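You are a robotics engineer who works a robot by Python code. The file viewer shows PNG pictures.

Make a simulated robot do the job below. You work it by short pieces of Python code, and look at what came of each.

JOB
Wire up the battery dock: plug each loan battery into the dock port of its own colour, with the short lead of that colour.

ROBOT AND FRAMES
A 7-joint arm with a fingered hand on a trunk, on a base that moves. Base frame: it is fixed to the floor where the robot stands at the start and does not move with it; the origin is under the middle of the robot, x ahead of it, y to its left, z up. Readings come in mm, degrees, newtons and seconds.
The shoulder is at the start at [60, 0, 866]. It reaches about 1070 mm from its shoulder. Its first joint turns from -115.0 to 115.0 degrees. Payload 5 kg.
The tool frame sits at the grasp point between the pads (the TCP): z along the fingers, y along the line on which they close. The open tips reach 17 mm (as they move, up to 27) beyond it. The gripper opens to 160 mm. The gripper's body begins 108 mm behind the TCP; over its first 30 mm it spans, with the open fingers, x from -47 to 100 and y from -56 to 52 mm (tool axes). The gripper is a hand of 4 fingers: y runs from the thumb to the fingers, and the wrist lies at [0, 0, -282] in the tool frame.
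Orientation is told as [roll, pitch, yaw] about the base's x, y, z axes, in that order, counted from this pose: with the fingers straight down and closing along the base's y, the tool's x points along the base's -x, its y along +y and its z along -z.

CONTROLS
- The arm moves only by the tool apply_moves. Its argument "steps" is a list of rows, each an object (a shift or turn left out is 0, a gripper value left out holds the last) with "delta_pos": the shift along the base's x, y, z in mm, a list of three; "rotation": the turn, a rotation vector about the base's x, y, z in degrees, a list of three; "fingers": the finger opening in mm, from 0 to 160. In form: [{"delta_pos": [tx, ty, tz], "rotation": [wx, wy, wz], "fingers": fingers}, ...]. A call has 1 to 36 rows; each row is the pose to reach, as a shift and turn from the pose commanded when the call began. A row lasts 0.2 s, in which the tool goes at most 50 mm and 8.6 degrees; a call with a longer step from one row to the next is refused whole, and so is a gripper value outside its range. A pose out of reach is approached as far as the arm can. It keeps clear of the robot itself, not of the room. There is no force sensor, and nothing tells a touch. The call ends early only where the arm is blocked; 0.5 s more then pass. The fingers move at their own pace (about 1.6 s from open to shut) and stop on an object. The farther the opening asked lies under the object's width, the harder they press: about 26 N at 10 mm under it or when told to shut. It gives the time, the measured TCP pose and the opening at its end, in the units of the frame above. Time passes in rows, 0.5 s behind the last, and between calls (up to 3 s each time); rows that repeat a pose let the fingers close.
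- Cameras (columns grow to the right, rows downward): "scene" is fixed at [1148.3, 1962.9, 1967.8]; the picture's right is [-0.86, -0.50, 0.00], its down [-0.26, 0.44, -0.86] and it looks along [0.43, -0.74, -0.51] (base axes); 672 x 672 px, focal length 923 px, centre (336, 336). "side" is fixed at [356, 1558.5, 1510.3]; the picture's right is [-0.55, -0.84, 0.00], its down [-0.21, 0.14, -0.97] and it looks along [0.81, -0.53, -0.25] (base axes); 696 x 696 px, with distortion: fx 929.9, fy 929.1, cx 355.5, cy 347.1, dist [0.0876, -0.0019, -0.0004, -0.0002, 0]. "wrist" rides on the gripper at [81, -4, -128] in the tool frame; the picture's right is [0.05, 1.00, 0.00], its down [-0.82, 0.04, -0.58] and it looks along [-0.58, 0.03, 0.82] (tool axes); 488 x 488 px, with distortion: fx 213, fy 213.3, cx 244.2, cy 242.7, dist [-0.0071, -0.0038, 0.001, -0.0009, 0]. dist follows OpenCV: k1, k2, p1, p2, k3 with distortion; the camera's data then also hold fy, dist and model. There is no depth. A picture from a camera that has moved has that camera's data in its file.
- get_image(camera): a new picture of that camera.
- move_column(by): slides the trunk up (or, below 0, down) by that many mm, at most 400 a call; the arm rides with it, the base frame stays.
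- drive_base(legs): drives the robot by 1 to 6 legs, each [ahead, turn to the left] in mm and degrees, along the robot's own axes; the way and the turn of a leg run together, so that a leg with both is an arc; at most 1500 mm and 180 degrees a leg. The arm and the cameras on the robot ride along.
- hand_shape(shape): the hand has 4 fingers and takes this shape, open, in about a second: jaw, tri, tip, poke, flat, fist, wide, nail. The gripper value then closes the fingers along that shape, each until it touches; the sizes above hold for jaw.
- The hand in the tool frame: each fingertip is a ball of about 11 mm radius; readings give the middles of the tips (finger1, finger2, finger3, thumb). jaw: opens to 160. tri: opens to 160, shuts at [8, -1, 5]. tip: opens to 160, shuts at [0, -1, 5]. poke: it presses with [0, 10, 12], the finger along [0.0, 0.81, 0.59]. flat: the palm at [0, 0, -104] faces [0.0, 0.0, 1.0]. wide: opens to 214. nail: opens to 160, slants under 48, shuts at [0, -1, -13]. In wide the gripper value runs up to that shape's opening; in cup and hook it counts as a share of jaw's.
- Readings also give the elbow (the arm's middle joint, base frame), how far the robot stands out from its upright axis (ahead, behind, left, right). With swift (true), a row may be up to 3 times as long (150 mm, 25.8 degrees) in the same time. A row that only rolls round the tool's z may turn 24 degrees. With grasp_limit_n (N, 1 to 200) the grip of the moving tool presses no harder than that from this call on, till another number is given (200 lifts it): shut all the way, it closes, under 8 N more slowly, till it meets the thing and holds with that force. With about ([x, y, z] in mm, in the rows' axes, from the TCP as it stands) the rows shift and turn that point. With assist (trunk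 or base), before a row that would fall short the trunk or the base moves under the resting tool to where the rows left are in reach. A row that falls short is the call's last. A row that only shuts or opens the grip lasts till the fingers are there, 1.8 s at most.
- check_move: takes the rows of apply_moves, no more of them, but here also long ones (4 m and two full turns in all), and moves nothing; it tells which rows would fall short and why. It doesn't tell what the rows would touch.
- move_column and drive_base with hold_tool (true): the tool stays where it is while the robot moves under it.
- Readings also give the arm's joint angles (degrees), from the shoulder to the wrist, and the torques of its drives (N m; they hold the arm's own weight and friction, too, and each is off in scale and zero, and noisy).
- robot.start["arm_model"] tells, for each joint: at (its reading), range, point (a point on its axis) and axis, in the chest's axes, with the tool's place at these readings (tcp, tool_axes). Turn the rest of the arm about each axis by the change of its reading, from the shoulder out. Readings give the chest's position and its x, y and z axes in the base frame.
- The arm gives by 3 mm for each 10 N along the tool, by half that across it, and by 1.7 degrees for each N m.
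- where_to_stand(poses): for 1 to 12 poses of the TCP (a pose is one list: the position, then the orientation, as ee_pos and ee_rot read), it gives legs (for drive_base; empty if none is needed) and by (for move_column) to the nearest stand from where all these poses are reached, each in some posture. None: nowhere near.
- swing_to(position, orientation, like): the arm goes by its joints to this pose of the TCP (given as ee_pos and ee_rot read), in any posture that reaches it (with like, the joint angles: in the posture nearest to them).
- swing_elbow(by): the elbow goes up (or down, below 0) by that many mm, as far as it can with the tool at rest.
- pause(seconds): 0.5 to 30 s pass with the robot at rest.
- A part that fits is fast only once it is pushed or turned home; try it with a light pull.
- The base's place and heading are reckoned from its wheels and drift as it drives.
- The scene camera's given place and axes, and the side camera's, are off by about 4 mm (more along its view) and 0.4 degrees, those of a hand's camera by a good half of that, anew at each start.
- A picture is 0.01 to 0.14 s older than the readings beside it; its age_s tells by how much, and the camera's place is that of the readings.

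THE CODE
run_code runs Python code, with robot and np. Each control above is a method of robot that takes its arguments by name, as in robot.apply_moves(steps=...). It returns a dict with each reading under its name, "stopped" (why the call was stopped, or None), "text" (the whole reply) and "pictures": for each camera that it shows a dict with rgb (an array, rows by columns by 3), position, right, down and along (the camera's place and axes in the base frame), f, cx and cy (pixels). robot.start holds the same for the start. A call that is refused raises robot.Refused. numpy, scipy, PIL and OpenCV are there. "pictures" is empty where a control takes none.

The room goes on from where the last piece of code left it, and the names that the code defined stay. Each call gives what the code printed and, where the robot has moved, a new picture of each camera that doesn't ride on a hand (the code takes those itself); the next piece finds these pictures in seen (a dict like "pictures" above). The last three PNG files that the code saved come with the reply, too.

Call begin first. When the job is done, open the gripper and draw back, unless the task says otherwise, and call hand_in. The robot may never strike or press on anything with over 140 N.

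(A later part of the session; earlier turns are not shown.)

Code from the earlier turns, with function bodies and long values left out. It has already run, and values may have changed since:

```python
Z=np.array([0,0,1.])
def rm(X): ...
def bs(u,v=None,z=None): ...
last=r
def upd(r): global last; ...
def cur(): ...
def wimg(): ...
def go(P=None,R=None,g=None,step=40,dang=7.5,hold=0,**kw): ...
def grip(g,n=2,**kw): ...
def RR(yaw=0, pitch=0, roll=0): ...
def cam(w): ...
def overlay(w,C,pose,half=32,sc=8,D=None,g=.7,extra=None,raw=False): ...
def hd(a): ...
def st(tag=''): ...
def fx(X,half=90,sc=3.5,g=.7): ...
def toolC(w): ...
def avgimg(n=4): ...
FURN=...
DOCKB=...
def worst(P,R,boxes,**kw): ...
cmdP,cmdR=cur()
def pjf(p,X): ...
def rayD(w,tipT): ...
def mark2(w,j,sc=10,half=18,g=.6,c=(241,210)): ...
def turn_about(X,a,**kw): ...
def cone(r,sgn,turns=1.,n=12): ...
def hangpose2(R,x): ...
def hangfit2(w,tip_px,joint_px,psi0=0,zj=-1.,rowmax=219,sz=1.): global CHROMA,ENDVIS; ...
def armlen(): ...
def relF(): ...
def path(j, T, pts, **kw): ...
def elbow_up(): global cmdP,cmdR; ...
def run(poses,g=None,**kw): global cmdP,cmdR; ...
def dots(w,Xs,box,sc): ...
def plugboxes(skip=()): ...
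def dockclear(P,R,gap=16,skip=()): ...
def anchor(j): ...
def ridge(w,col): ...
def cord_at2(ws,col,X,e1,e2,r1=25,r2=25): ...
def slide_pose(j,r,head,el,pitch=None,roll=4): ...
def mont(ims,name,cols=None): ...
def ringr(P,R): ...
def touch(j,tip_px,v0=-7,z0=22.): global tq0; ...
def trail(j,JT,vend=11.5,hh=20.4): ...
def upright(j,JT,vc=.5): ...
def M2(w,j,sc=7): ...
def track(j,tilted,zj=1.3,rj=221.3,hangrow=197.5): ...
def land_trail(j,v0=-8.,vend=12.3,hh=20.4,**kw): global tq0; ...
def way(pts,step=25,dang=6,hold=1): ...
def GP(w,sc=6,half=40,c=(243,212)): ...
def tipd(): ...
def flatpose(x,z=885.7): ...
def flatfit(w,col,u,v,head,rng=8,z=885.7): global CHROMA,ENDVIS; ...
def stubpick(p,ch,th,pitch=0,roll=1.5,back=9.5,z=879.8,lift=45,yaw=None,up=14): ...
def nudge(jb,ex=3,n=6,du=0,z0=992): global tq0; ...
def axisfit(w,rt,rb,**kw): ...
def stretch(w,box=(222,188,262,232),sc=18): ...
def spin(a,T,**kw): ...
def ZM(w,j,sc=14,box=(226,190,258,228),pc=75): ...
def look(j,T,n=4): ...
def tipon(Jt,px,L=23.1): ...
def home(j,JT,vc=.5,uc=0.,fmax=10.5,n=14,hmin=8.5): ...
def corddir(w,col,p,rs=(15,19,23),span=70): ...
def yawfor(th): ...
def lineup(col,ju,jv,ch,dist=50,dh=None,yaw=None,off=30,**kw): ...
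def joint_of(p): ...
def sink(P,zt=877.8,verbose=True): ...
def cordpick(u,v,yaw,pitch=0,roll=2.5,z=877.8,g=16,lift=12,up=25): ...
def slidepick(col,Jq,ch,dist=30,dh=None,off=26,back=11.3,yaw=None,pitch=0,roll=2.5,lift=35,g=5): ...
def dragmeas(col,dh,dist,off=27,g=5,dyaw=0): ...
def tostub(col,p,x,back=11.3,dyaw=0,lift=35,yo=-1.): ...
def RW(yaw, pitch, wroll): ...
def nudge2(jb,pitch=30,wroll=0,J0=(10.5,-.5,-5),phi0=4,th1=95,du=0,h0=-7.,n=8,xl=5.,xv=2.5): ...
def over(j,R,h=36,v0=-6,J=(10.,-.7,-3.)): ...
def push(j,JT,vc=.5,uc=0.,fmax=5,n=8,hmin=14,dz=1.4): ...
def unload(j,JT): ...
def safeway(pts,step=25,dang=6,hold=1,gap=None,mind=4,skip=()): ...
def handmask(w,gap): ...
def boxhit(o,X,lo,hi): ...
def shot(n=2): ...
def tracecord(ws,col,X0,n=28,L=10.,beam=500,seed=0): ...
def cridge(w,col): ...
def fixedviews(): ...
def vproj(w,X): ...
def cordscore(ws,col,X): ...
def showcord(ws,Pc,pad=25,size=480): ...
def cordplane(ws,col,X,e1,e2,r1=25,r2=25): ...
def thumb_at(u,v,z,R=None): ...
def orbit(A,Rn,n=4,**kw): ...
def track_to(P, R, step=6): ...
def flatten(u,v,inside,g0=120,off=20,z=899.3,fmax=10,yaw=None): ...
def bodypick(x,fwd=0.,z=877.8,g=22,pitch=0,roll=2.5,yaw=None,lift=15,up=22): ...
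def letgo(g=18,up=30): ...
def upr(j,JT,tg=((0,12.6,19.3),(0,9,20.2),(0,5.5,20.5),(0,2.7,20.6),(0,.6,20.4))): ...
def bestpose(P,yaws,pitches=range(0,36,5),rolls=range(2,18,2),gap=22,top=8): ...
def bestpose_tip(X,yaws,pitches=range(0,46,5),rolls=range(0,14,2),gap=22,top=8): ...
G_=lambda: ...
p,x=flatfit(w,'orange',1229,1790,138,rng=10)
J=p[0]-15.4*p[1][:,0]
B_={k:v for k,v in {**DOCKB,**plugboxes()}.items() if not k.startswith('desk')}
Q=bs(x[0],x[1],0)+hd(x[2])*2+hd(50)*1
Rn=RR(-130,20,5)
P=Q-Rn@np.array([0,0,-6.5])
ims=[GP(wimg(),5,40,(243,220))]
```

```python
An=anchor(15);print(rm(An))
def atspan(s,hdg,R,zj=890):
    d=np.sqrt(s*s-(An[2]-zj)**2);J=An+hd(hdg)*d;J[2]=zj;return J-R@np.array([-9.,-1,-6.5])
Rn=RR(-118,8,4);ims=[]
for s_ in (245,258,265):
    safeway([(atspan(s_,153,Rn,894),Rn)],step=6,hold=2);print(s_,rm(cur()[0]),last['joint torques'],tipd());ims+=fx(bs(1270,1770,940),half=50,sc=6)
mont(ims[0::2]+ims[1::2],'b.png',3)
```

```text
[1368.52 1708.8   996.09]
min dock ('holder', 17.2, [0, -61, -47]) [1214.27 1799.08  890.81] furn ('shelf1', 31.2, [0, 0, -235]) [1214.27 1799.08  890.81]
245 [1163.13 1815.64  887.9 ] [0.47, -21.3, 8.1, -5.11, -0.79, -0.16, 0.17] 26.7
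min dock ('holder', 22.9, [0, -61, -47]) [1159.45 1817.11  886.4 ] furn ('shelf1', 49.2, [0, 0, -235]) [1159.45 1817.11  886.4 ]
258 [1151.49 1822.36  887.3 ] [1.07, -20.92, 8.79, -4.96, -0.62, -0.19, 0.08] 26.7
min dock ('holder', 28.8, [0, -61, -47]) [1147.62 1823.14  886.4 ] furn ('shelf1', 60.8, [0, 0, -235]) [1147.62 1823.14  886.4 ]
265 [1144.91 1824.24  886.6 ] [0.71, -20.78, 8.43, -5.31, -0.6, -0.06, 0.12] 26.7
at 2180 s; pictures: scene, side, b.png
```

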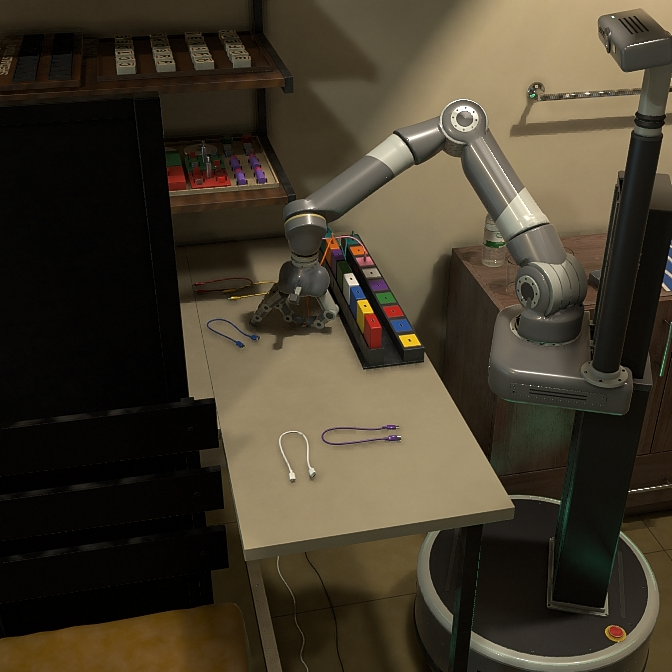

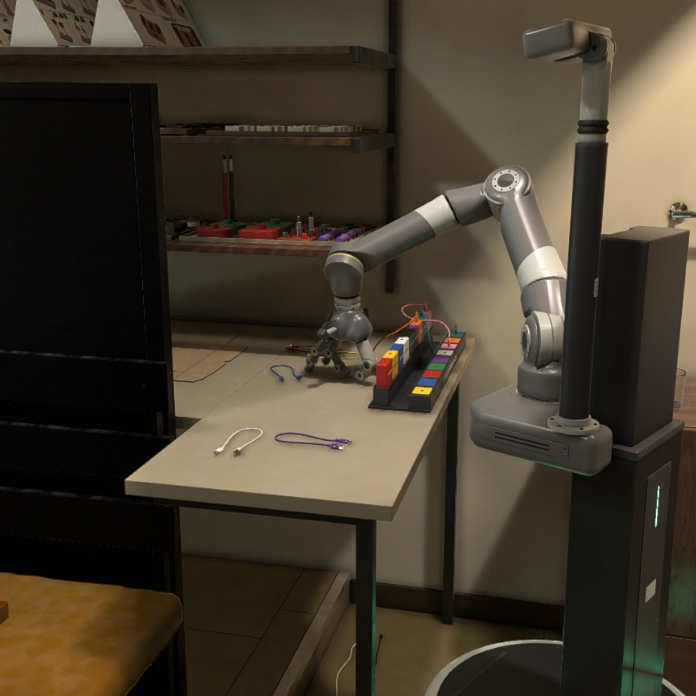

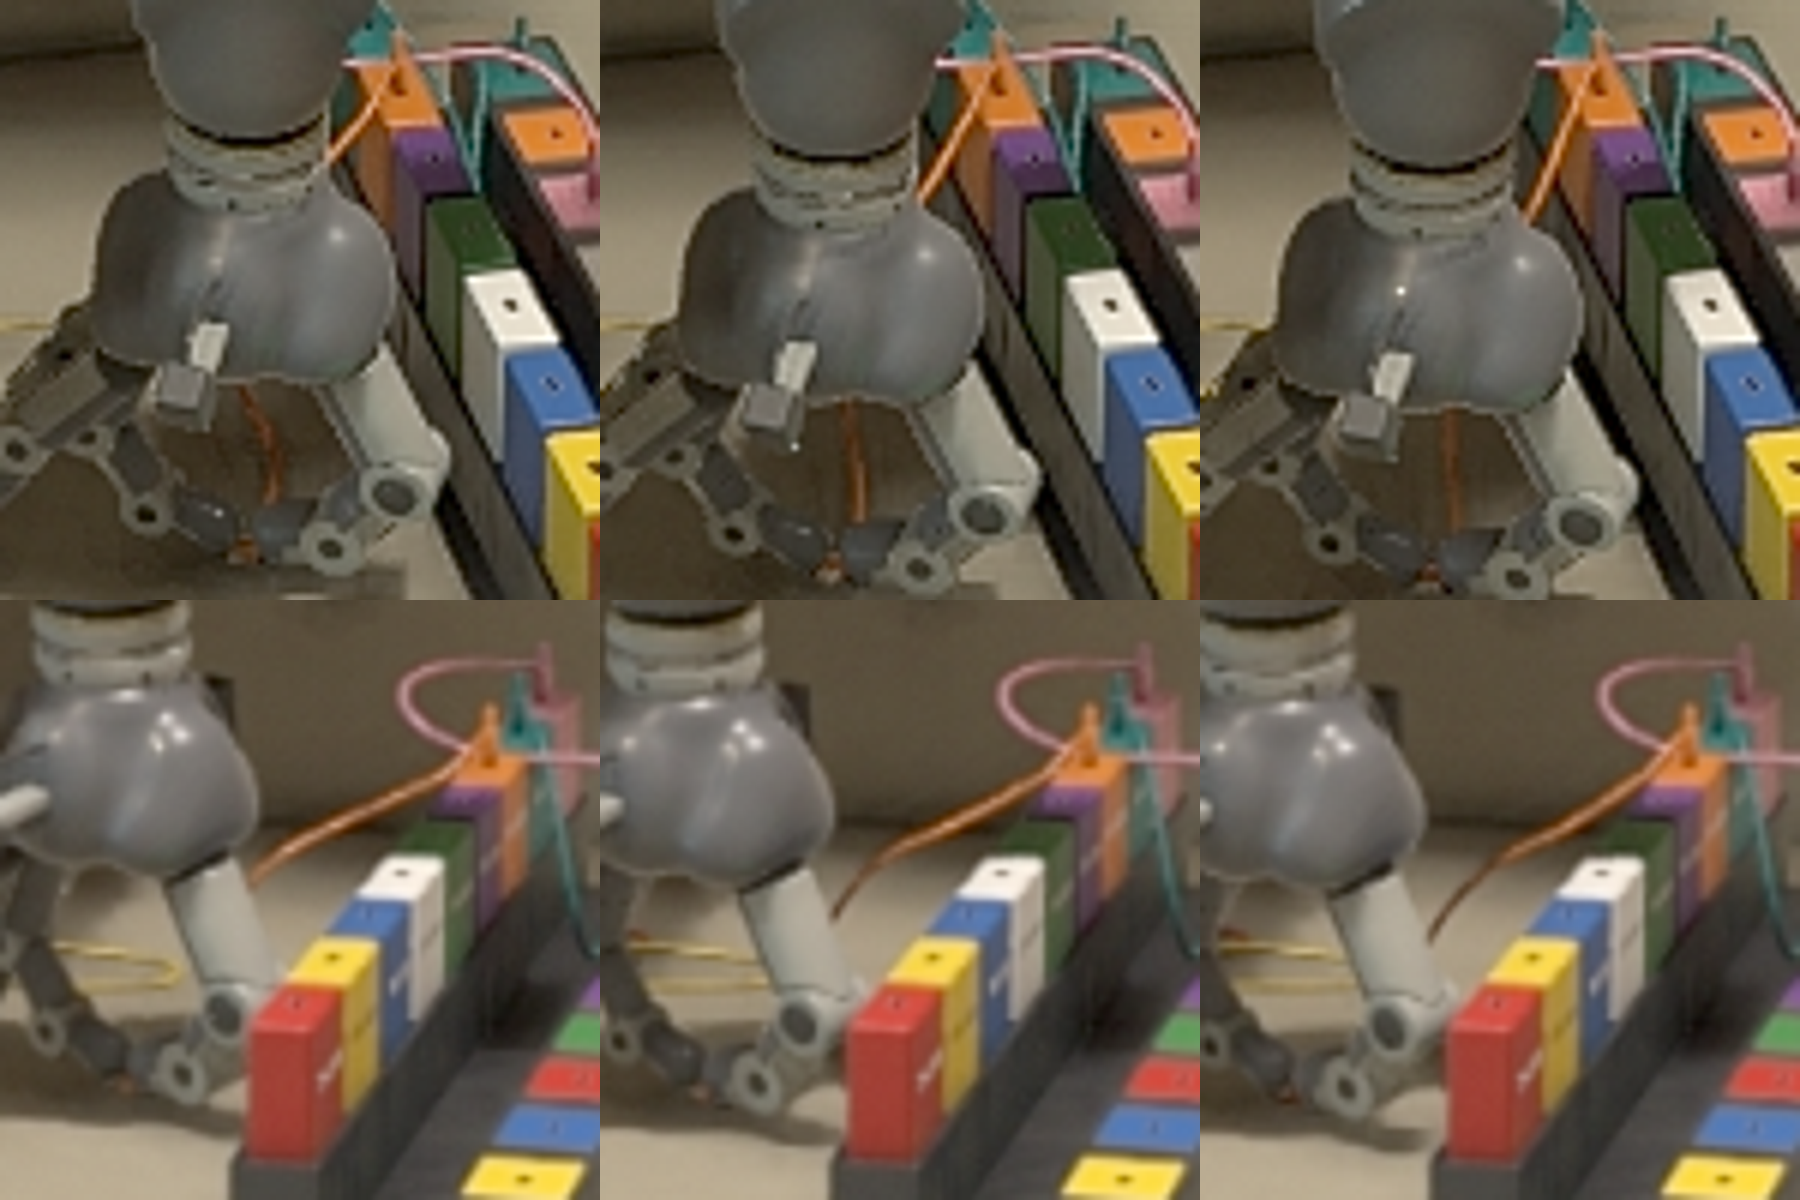

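```python
ims=[];t0=np.array(last['joint torques'])
for s_ in (267.5,269.5):
    go(atspan(s_,153,Rn,894),step=2,hold=3);print(s_,rm(cur()[0]-cmdP),np.array(last['joint torques'])-t0,tipd());ims+=fx(bs(1270,1770,940),half=50,sc=6)
upd(robot.pause(seconds=25));ims+=fx(bs(1270,1770,940),half=50,sc=6)
mont(ims[0::2]+ims[1::2],'b.png',3);mont([GP(wimg(),6,45,(243,240))],'a.png')
```

```text
267.5 [ 0.6   0.45 -1.4 ] [ 0.25 -0.28  0.09  0.15 -0.08 -0.02  0.04] 26.7
269.5 [ 0.19 -0.4  -1.7 ] [-0.06 -0.05 -0.13  0.09 -0.05 -0.02 -0.01] 26.7
at 2207 s; pictures: scene, side, b.png, a.png
```

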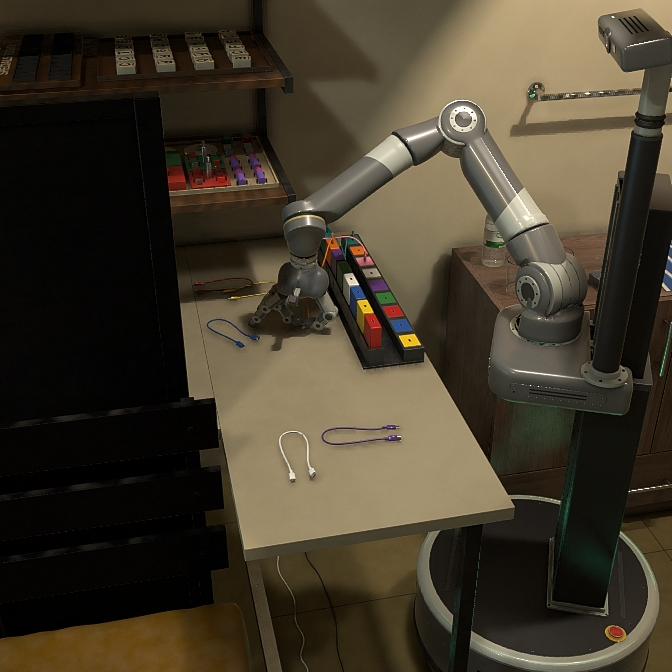

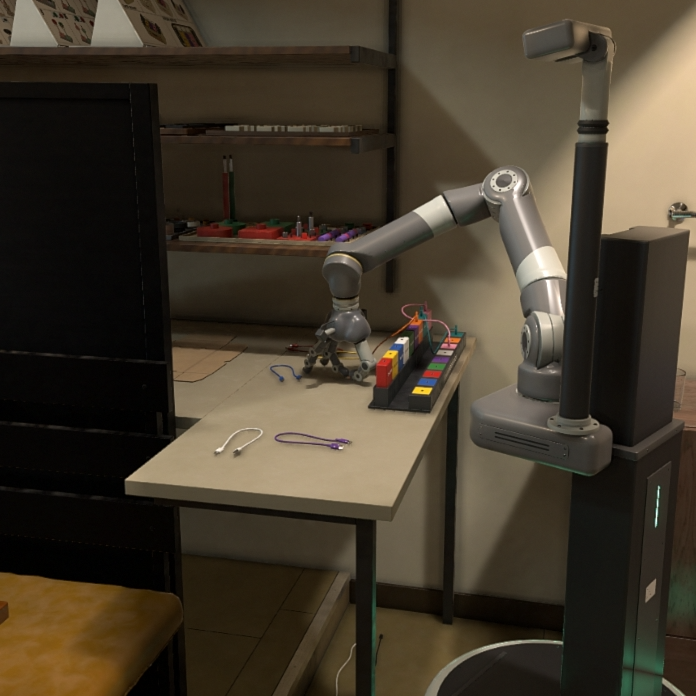

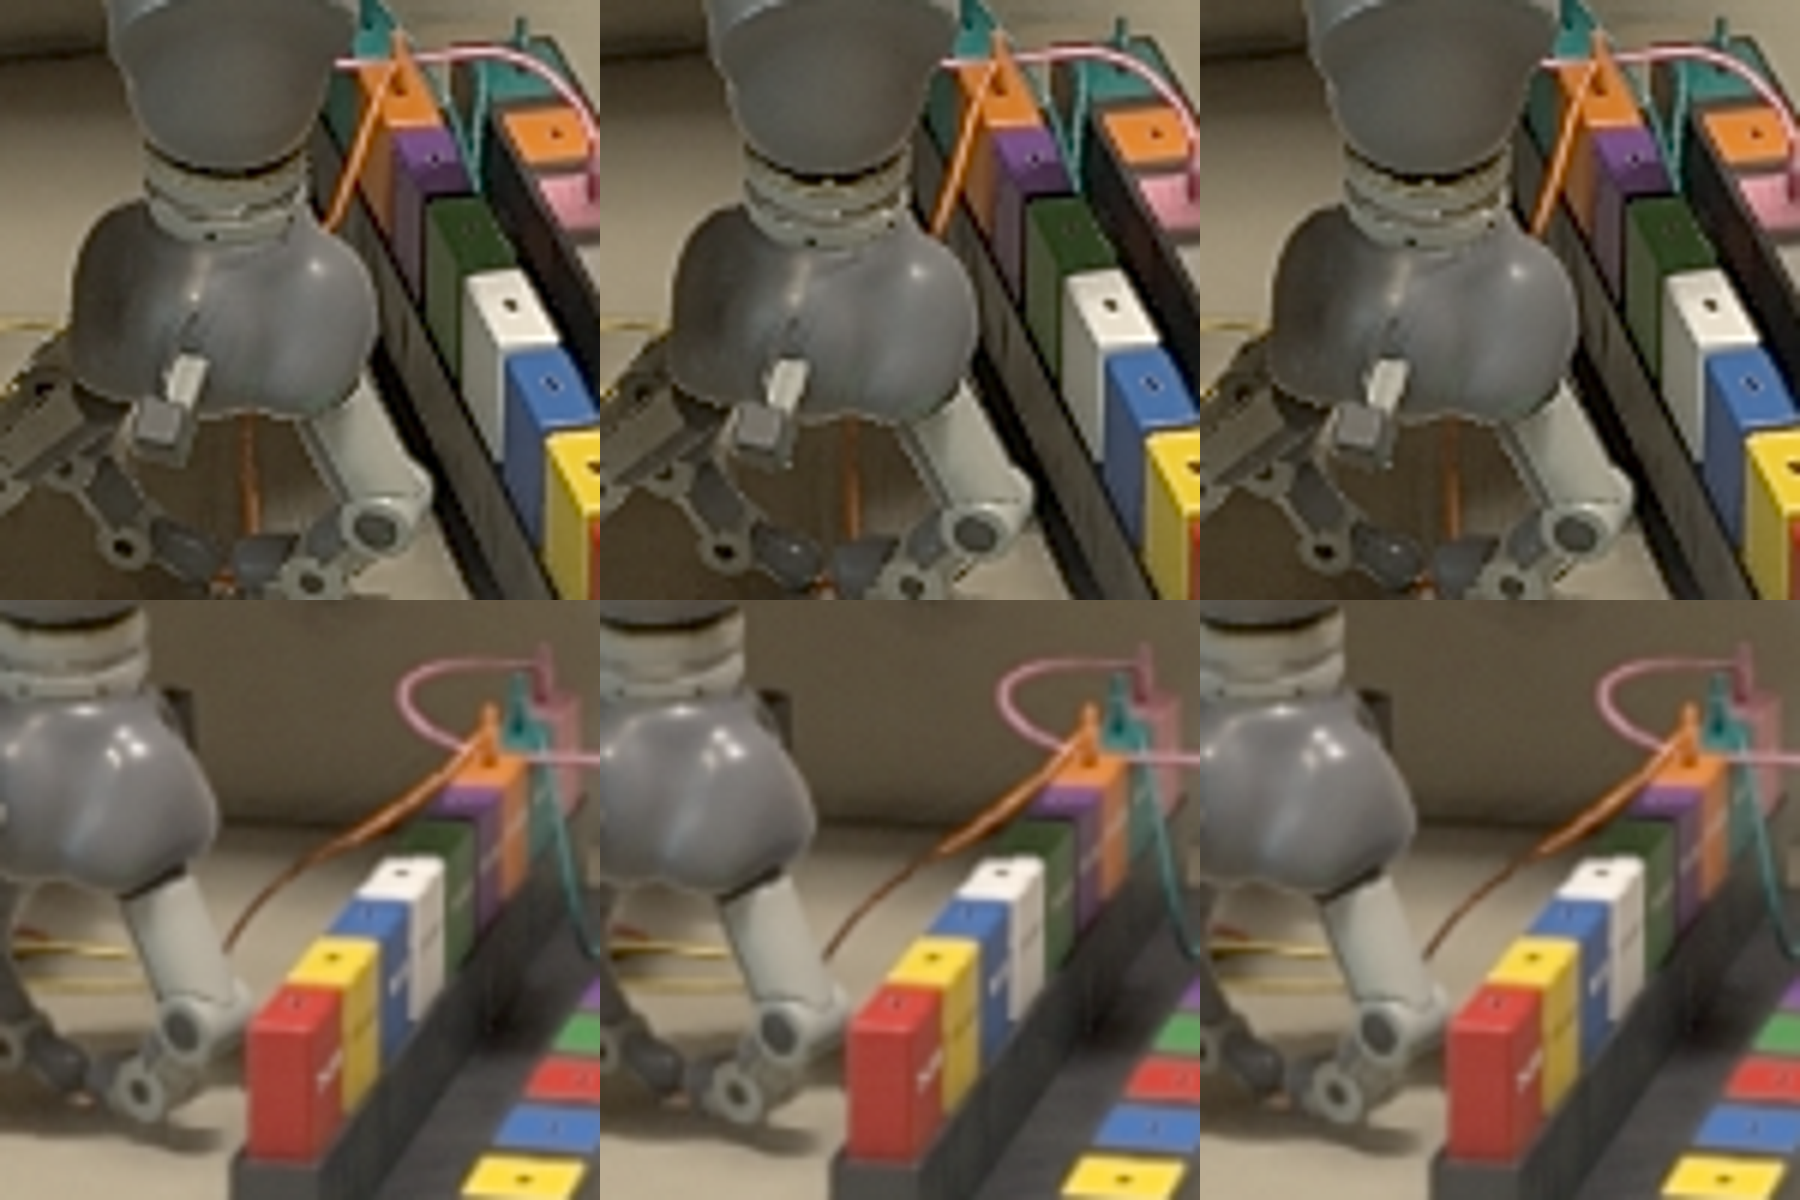

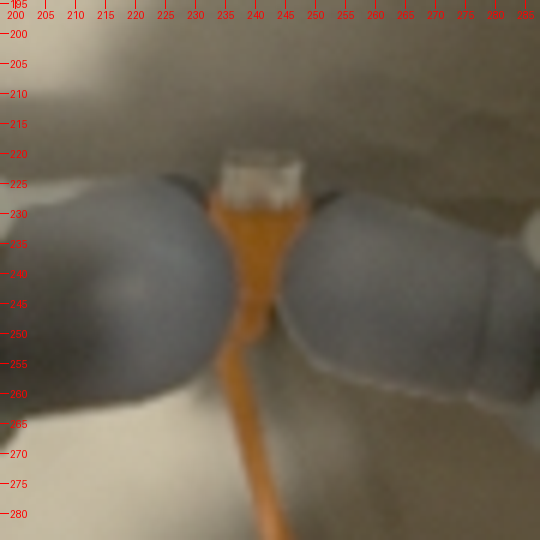

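```python
t0=np.array(last['joint torques'])
for s_ in np.arange(271,283,1.5):
    go(atspan(s_,153,Rn,894),step=2,hold=2);dt=np.array(last['joint torques'])-t0;F=np.hypot(dt[4],dt[5])/.28;print(s_,rm(cur()[0]-cmdP),dt,round(F,1),tipd())
    if F>1.3:break
upd(robot.pause(seconds=10));print(np.array(last['joint torques'])-t0);mont(fx(bs(1270,1770,940),half=50,sc=6)+[GP(wimg(),6,50,(243,240))],'b.png',3)
```

```text
271.0 [-0.54  0.34 -1.4 ] [ 0.35 -0.02  0.15  0.44  0.03 -0.09  0.04] 0.3 26.7
272.5 [ 1.08  0.39 -1.1 ] [-0.03  0.54 -0.19  0.12 -0.05  0.04  0.  ] 0.2 26.7
274.0 [-0.26  0.47 -0.9 ] [ 0.23  0.33 -0.12  0.13  0.03 -0.05 -0.03] 0.2 26.7
275.5 [-0.59  1.52  0.3 ] [ 0.53  0.55  0.05  0.35  0.12 -0.14  0.01] 0.7 26.7
277.0 [-0.16  1.17 -0.7 ] [ 0.07  0.    0.12  0.18  0.08 -0.01 -0.01] 0.3 26.7
278.5 [ 0.86  0.42 -2.2 ] [-0.13  0.19  0.14  0.28  0.06 -0.12 -0.06] 0.5 26.7
280.0 [-0.07  0.52  0.8 ] [ 0.07  0.03  0.09  0.48  0.16 -0.08  0.  ] 0.6 26.7
281.5 [-0.04  1.51  0.3 ] [ 0.25  0.67  0.36  0.21  0.14 -0.19  0.03] 0.8 26.7
[-0.14  0.23  0.13  0.47  0.18 -0.04 -0.01]
at 2223 s; pictures: scene, side, b.png
```

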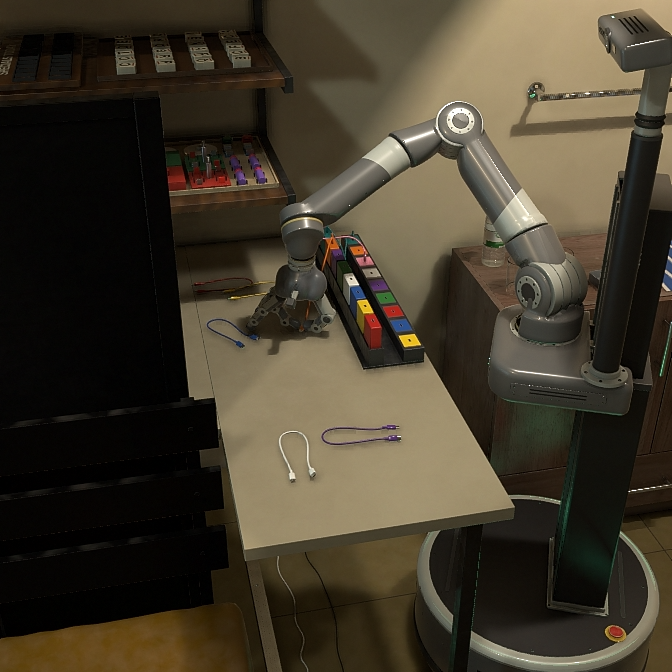

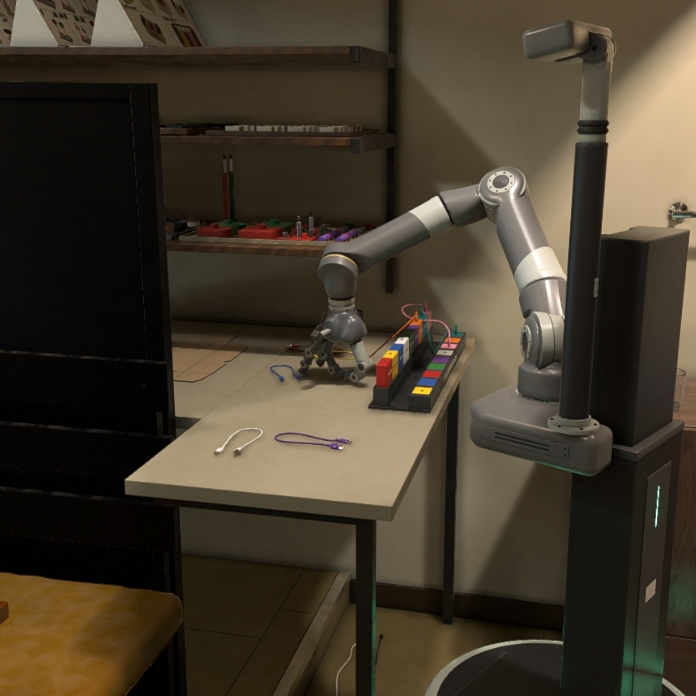

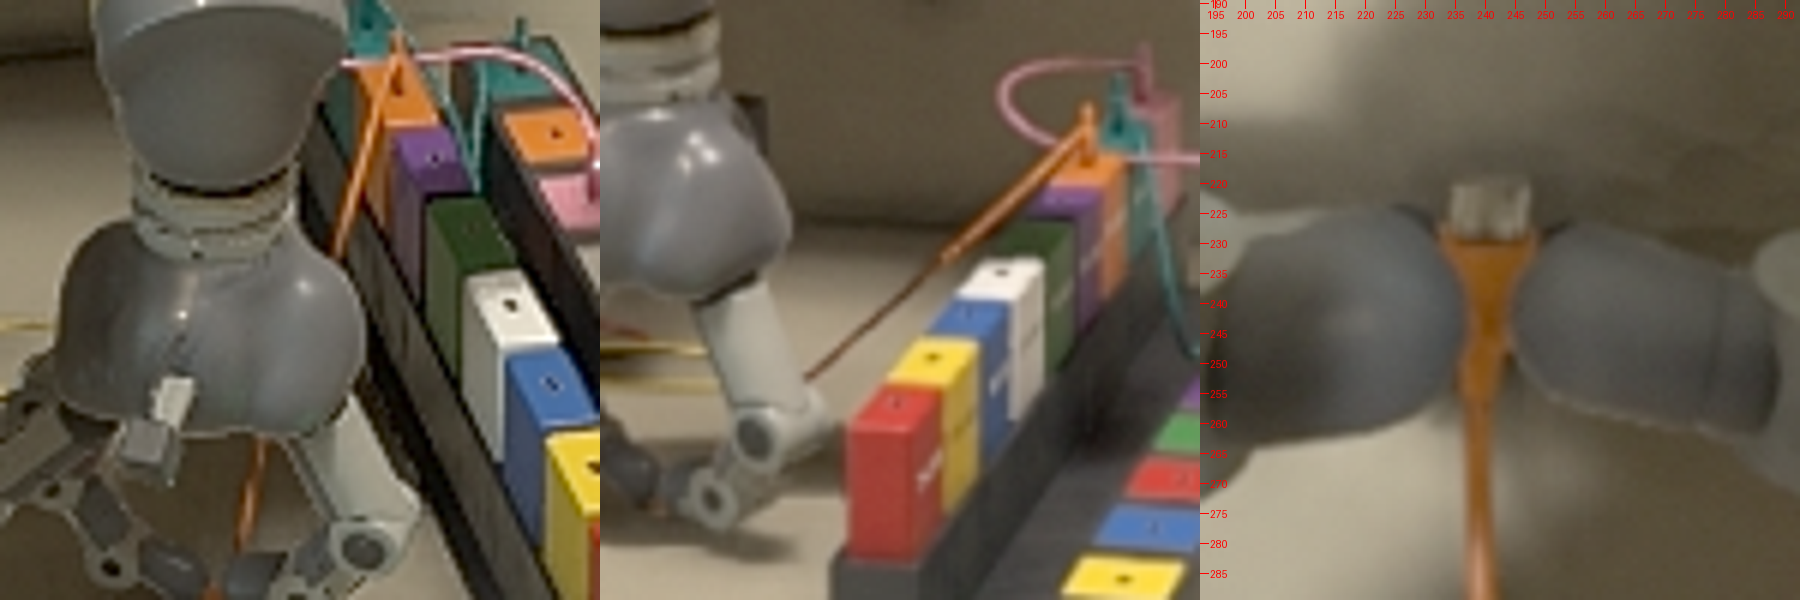

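```python
Rn=RR(-118,10,3.5)
safeway([(atspan(228,151,Rn,891),Rn)],step=5,hold=3);ims=[GP(wimg(),4,50,(243,235))];b=fx(bs(1270,1770,940),half=50,sc=6)
Q=cmdP.copy();Q[2]=879.5;go(Q,step=2,hold=2);ims.append(GP(wimg(),4,50,(243,235)));print(rm(cur()[0]))
grip(10,3,grasp_limit_n=200);ims.append(GP(wimg(),4,50,(243,235)));grip(18,4);ims.append(GP(wimg(),4,50,(243,235)));mont(ims,'a.png');mont(b+fx(bs(1270,1770,940),half=50,sc=6),'b.png',2)
```

```text
min dock ('holder', 18.2, [0, -61, -47]) [1185.37 1811.77  883.11] furn ('shelf1', 31.2, [0, 0, -235]) [1185.37 1811.77  883.11]
[1185.55 1814.05  884.7 ]
at 2231 s; pictures: scene, side, a.png, b.png
```

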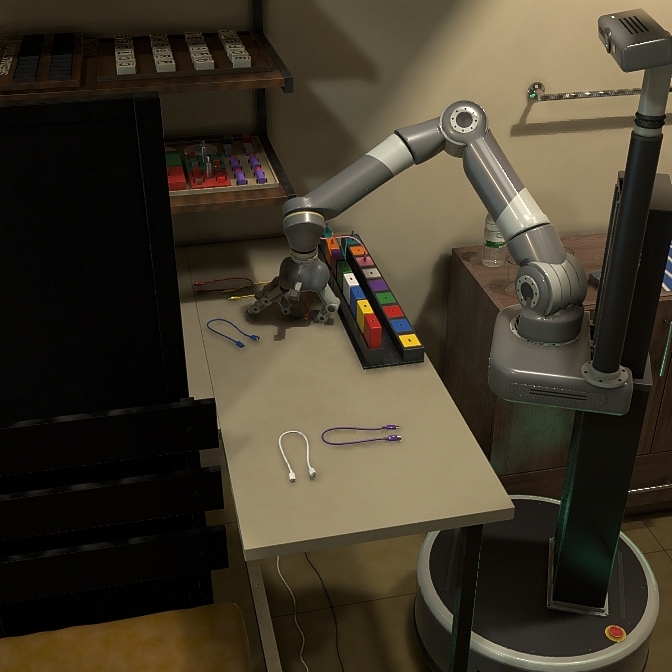

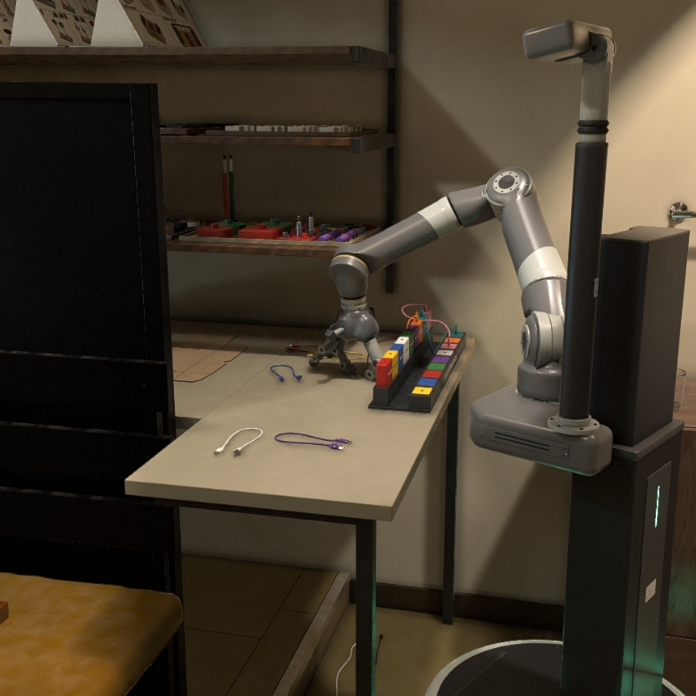

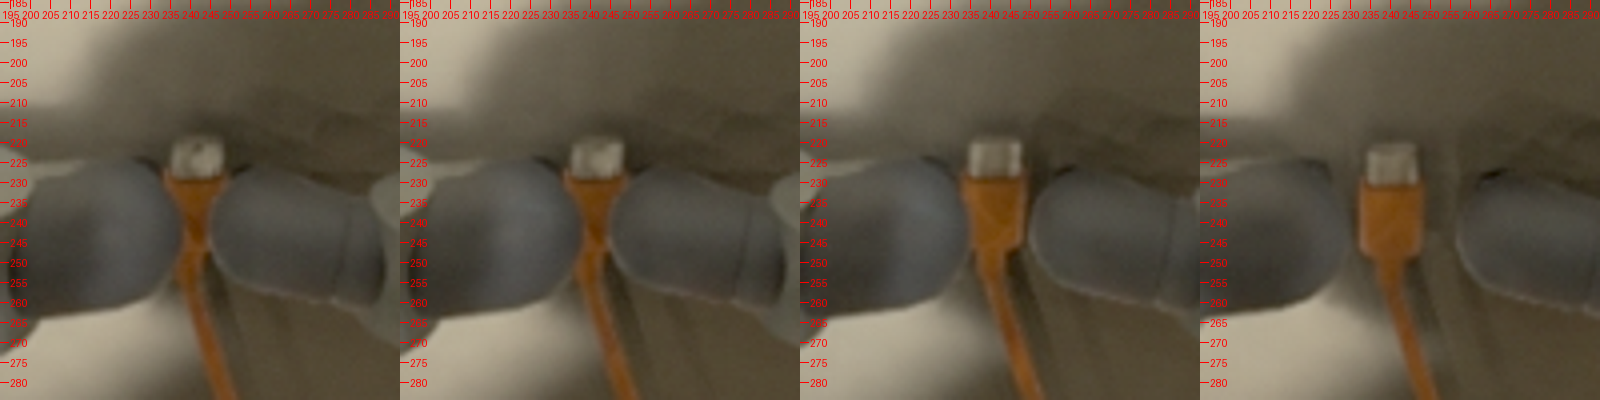

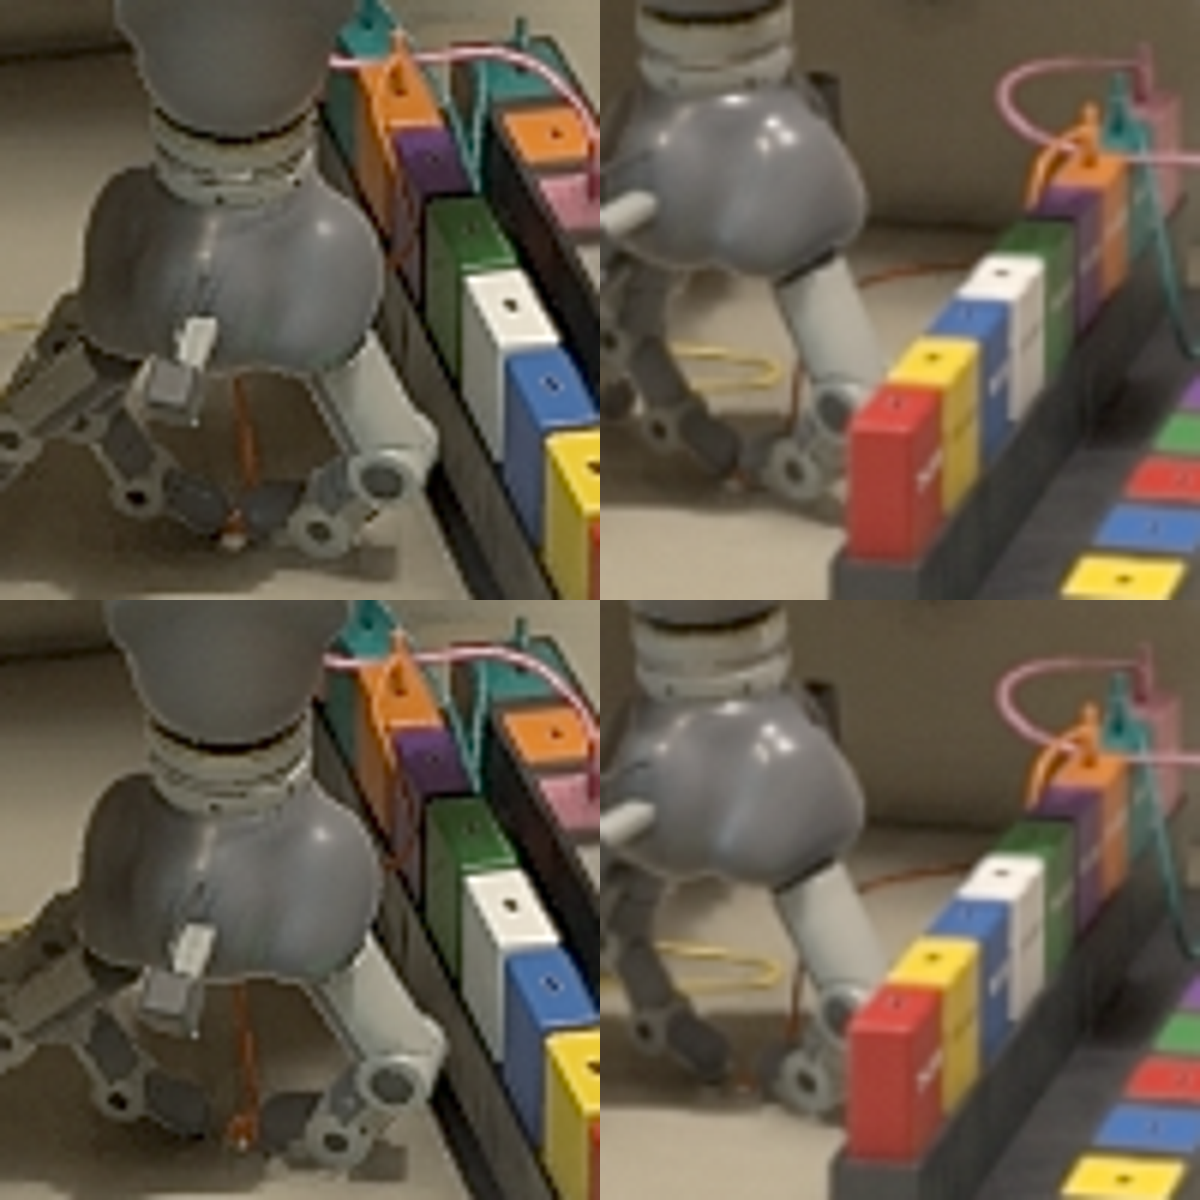

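```python
Rn=RR(-111,11,4.5);go(cmdP+Z*5+hd(-20)*19,Rn,step=4,hold=2);w=avgimg(3)
p,x=flatfit(w,'orange',1186,1813,152,rng=6);P,R=toolC(w);print(rm(P),'joint in tool',R.T@(p[0]-15.4*p[1][:,0]-P),worst(P,R,B_,gap=14,shape='nail'),worst(P,R,FURN,gap=14))
mont([overlay(w,cam(w),p,half=35,sc=10),GP(w,8,44,(243,230))],'a.png')
```

```text
coarse 0.93 [1186.84 1809.49  885.7 ] 157.0
flat [1185.49 1810.16  154.26] 66.1
[1202.75 1805.34  884.5 ] joint in tool [ 9.75 -2.07 -3.27] ('holder', 6.8, [0, -62, -47]) ('shelf1', 21.1, [0, 0, -235])
at 2232 s; pictures: scene, side, a.png
```

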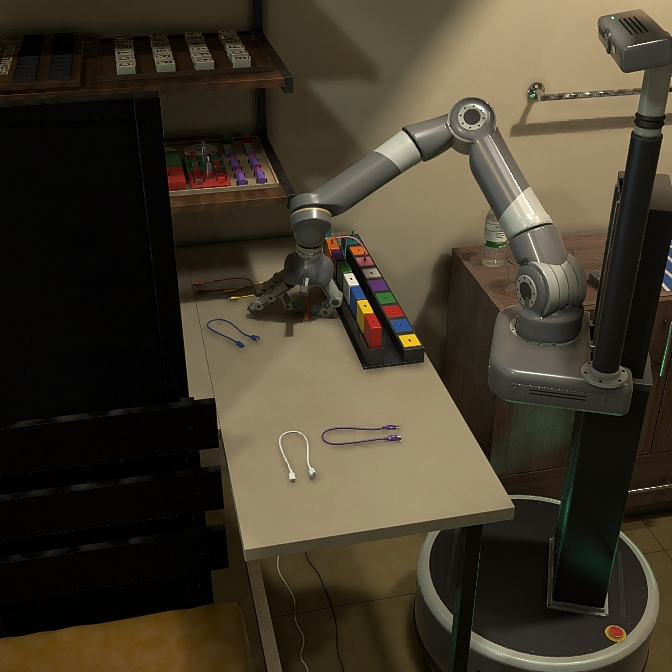

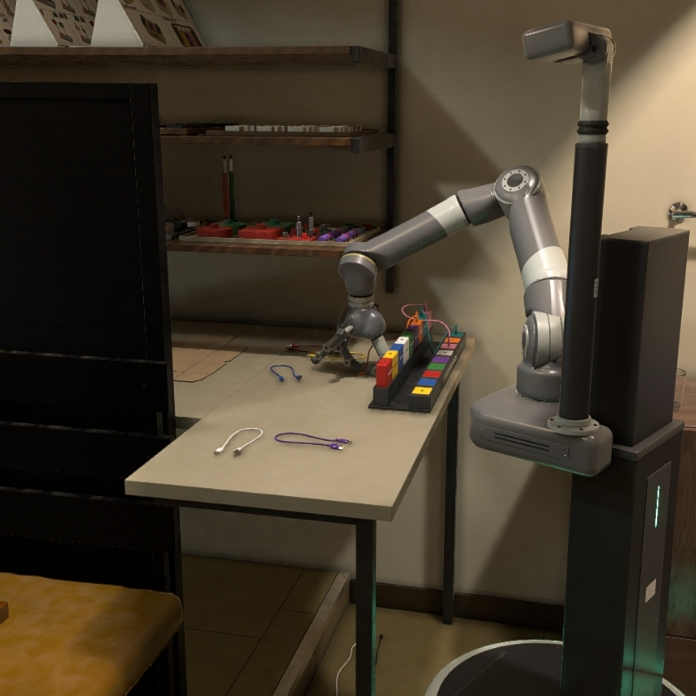

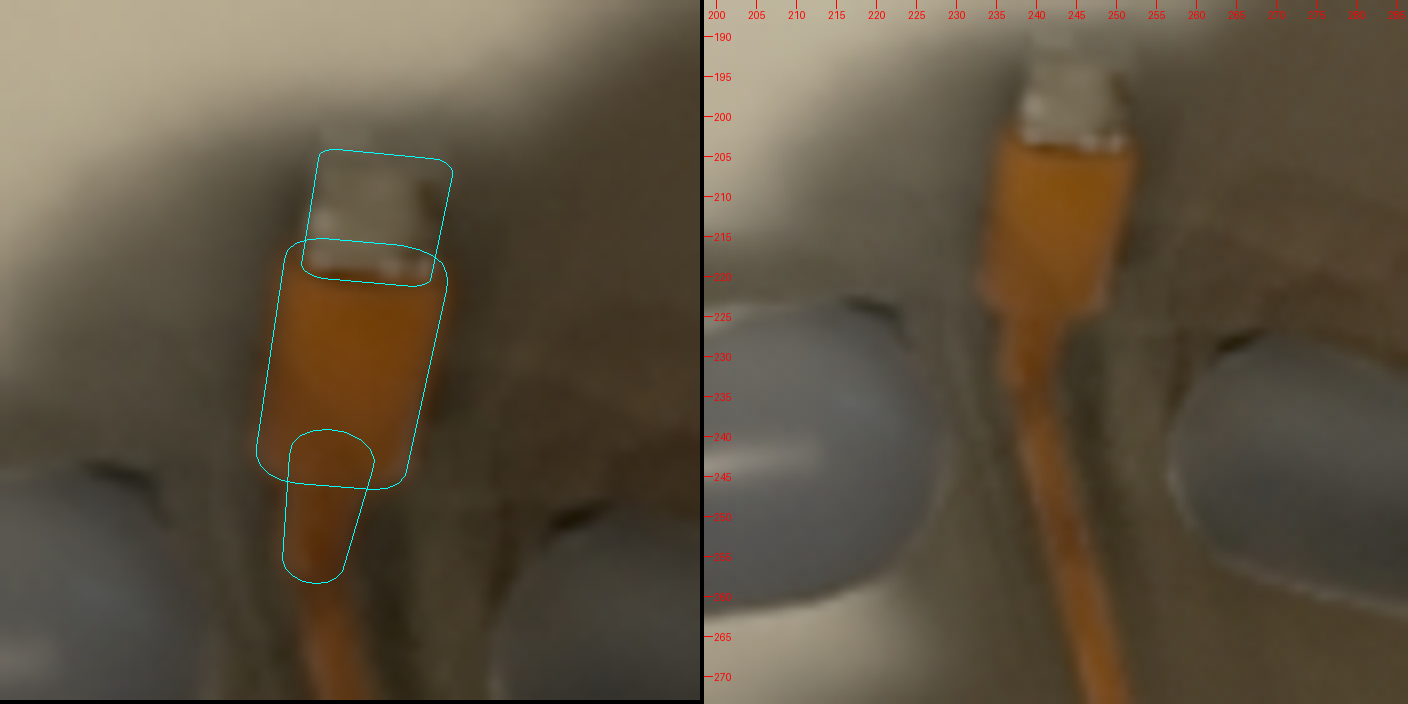

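```python
def tostub2(col,p,x,back=11.3,yo=-1.,zc=879.5,zs=885.7,n=2):
    for it in range(n):
        P,R=cur();Jw=p[0]-15.4*p[1][:,0];Pz=P.copy();Pz[2]=zc+1.2;Jt=R.T@(Jw-Pz)
        a=R[:,0]*[1,1,0];b=R[:,1]*[1,1,0];d=a/(a@a)*(Jt[0]-back)+b*(Jt[1]-yo)*.8;Q=cmdP+d*(1 if it==0 else .8);Q[2]=zc+(2.5 if it<n-1 else 0)
        go(Q,step=3,hold=1);w=avgimg(2);p,x=flatfit(w,col,x[0],x[1],x[2],rng=3,z=zs);P,R=toolC(w);print(rm(P),'joint in tool',R.T@(p[0]-15.4*p[1][:,0]-P))
    return p,x,w
grip(12,2);p,x,w=tostub2('orange',p,x,yo=-.3,zc=880.);ims=[GP(w)]
grip(0,4,grasp_limit_n=5);ims.append(GP(wimg()));st()
go(cmdP+Z*30+hd(160)*8,step=5,hold=2);ims.append(GP(wimg()));st();mont(ims,'a.png')
```

```text
coarse 0.97 [1186.22 1809.48  885.7 ] 154.25895999618245
flat [1185.49 1810.09  154.24] 69.3
[1204.99 1802.55  881.48] joint in tool [12.2  -0.09 -6.65]
coarse 0.91 [1184.75 1810.77  885.7 ] 154.2447340552549
flat [1184.65 1810.77  154.31] 75.3
[1204.55 1803.1   879.99] joint in tool [12.33  0.03 -8.2 ]
 err [-0.02  1.48 -0.3 ] rot [0.02 0.19 0.11] gap 0.0 tips [[-0.2, 7.8, -11.2], [-0.2, -11.9, -13.9]] idle -6.2 -6.3 tq [0.64, -19.85, 7.79, -4.94, -0.65, -0.21, 0.13]
 err [ 0.76  1.18 -0.8 ] rot [0.02 0.19 0.11] gap 0.0 tips [[0.0, 7.7, -10.4], [0.7, -11.7, -13.5]] idle -3.7 -3.5 tq [0.67, -20.31, 8.14, -5.53, -0.85, -0.11, 0.12]
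at 2239 s; pictures: scene, side, a.png
```

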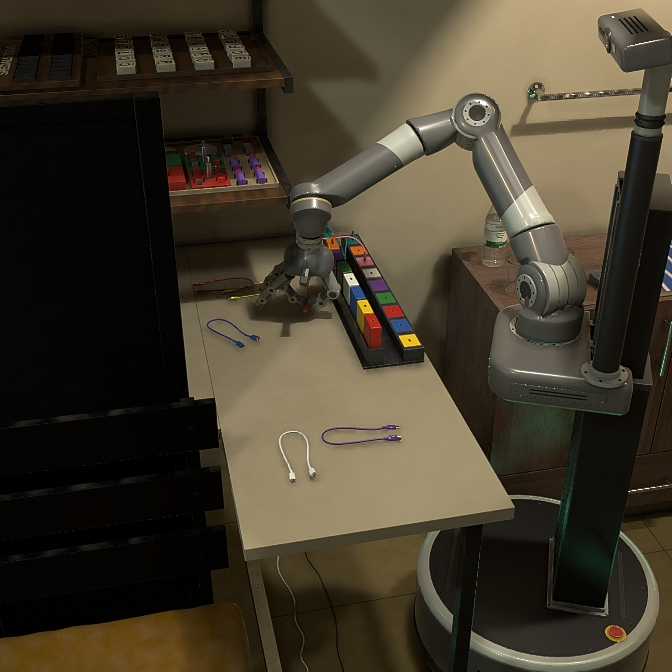

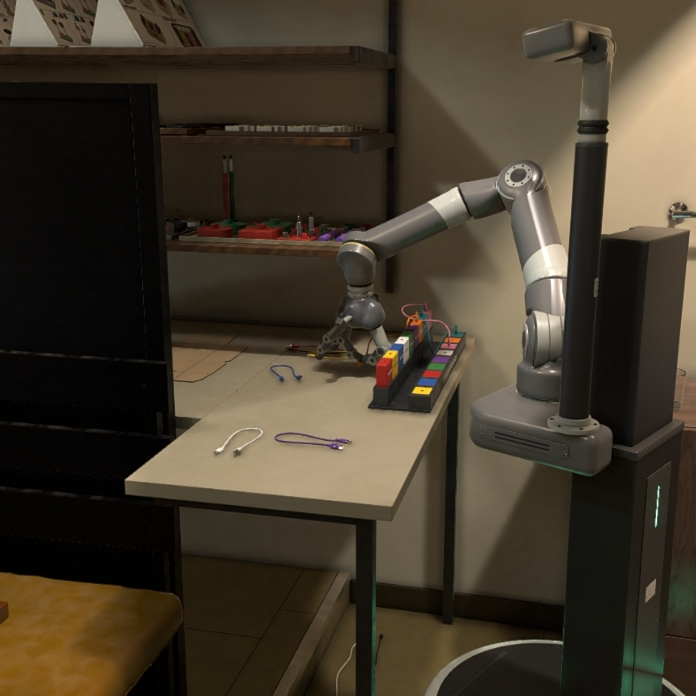

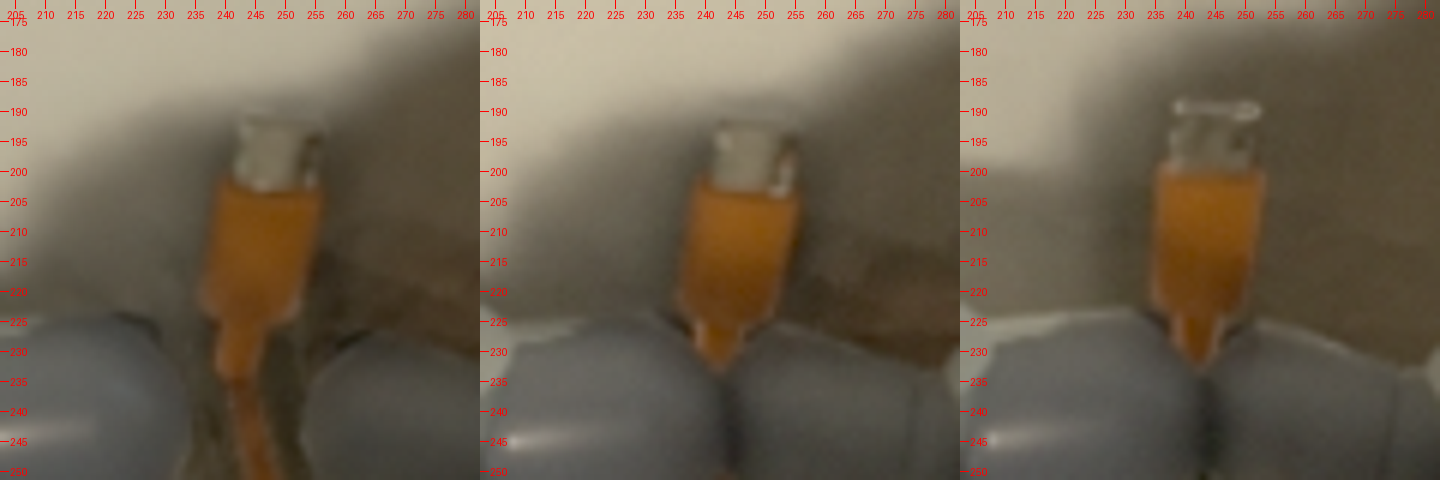

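```python
safeway([(bs(1175,1805,1010),RR(-105,14,4)),(bs(1175,1780,1030),RR(-50,20,6)),(bs(1215,1762,1025),RW(.5,30,14))],step=12,dang=5,hold=2)
mont(fx(bs(1300,1760,990),half=55,sc=6)+[GP(wimg(),8,40)],'b.png');print(tipd())
```

```text
min dock ('bats', 10.7, [0, -61, -47]) [1191.95 1805.52  932.22] furn ('shelf1', 24.5, [-20, 26, -145]) [1182.27 1805.22  976.67]
19.4
at 2246 s; pictures: scene, side, b.png
```

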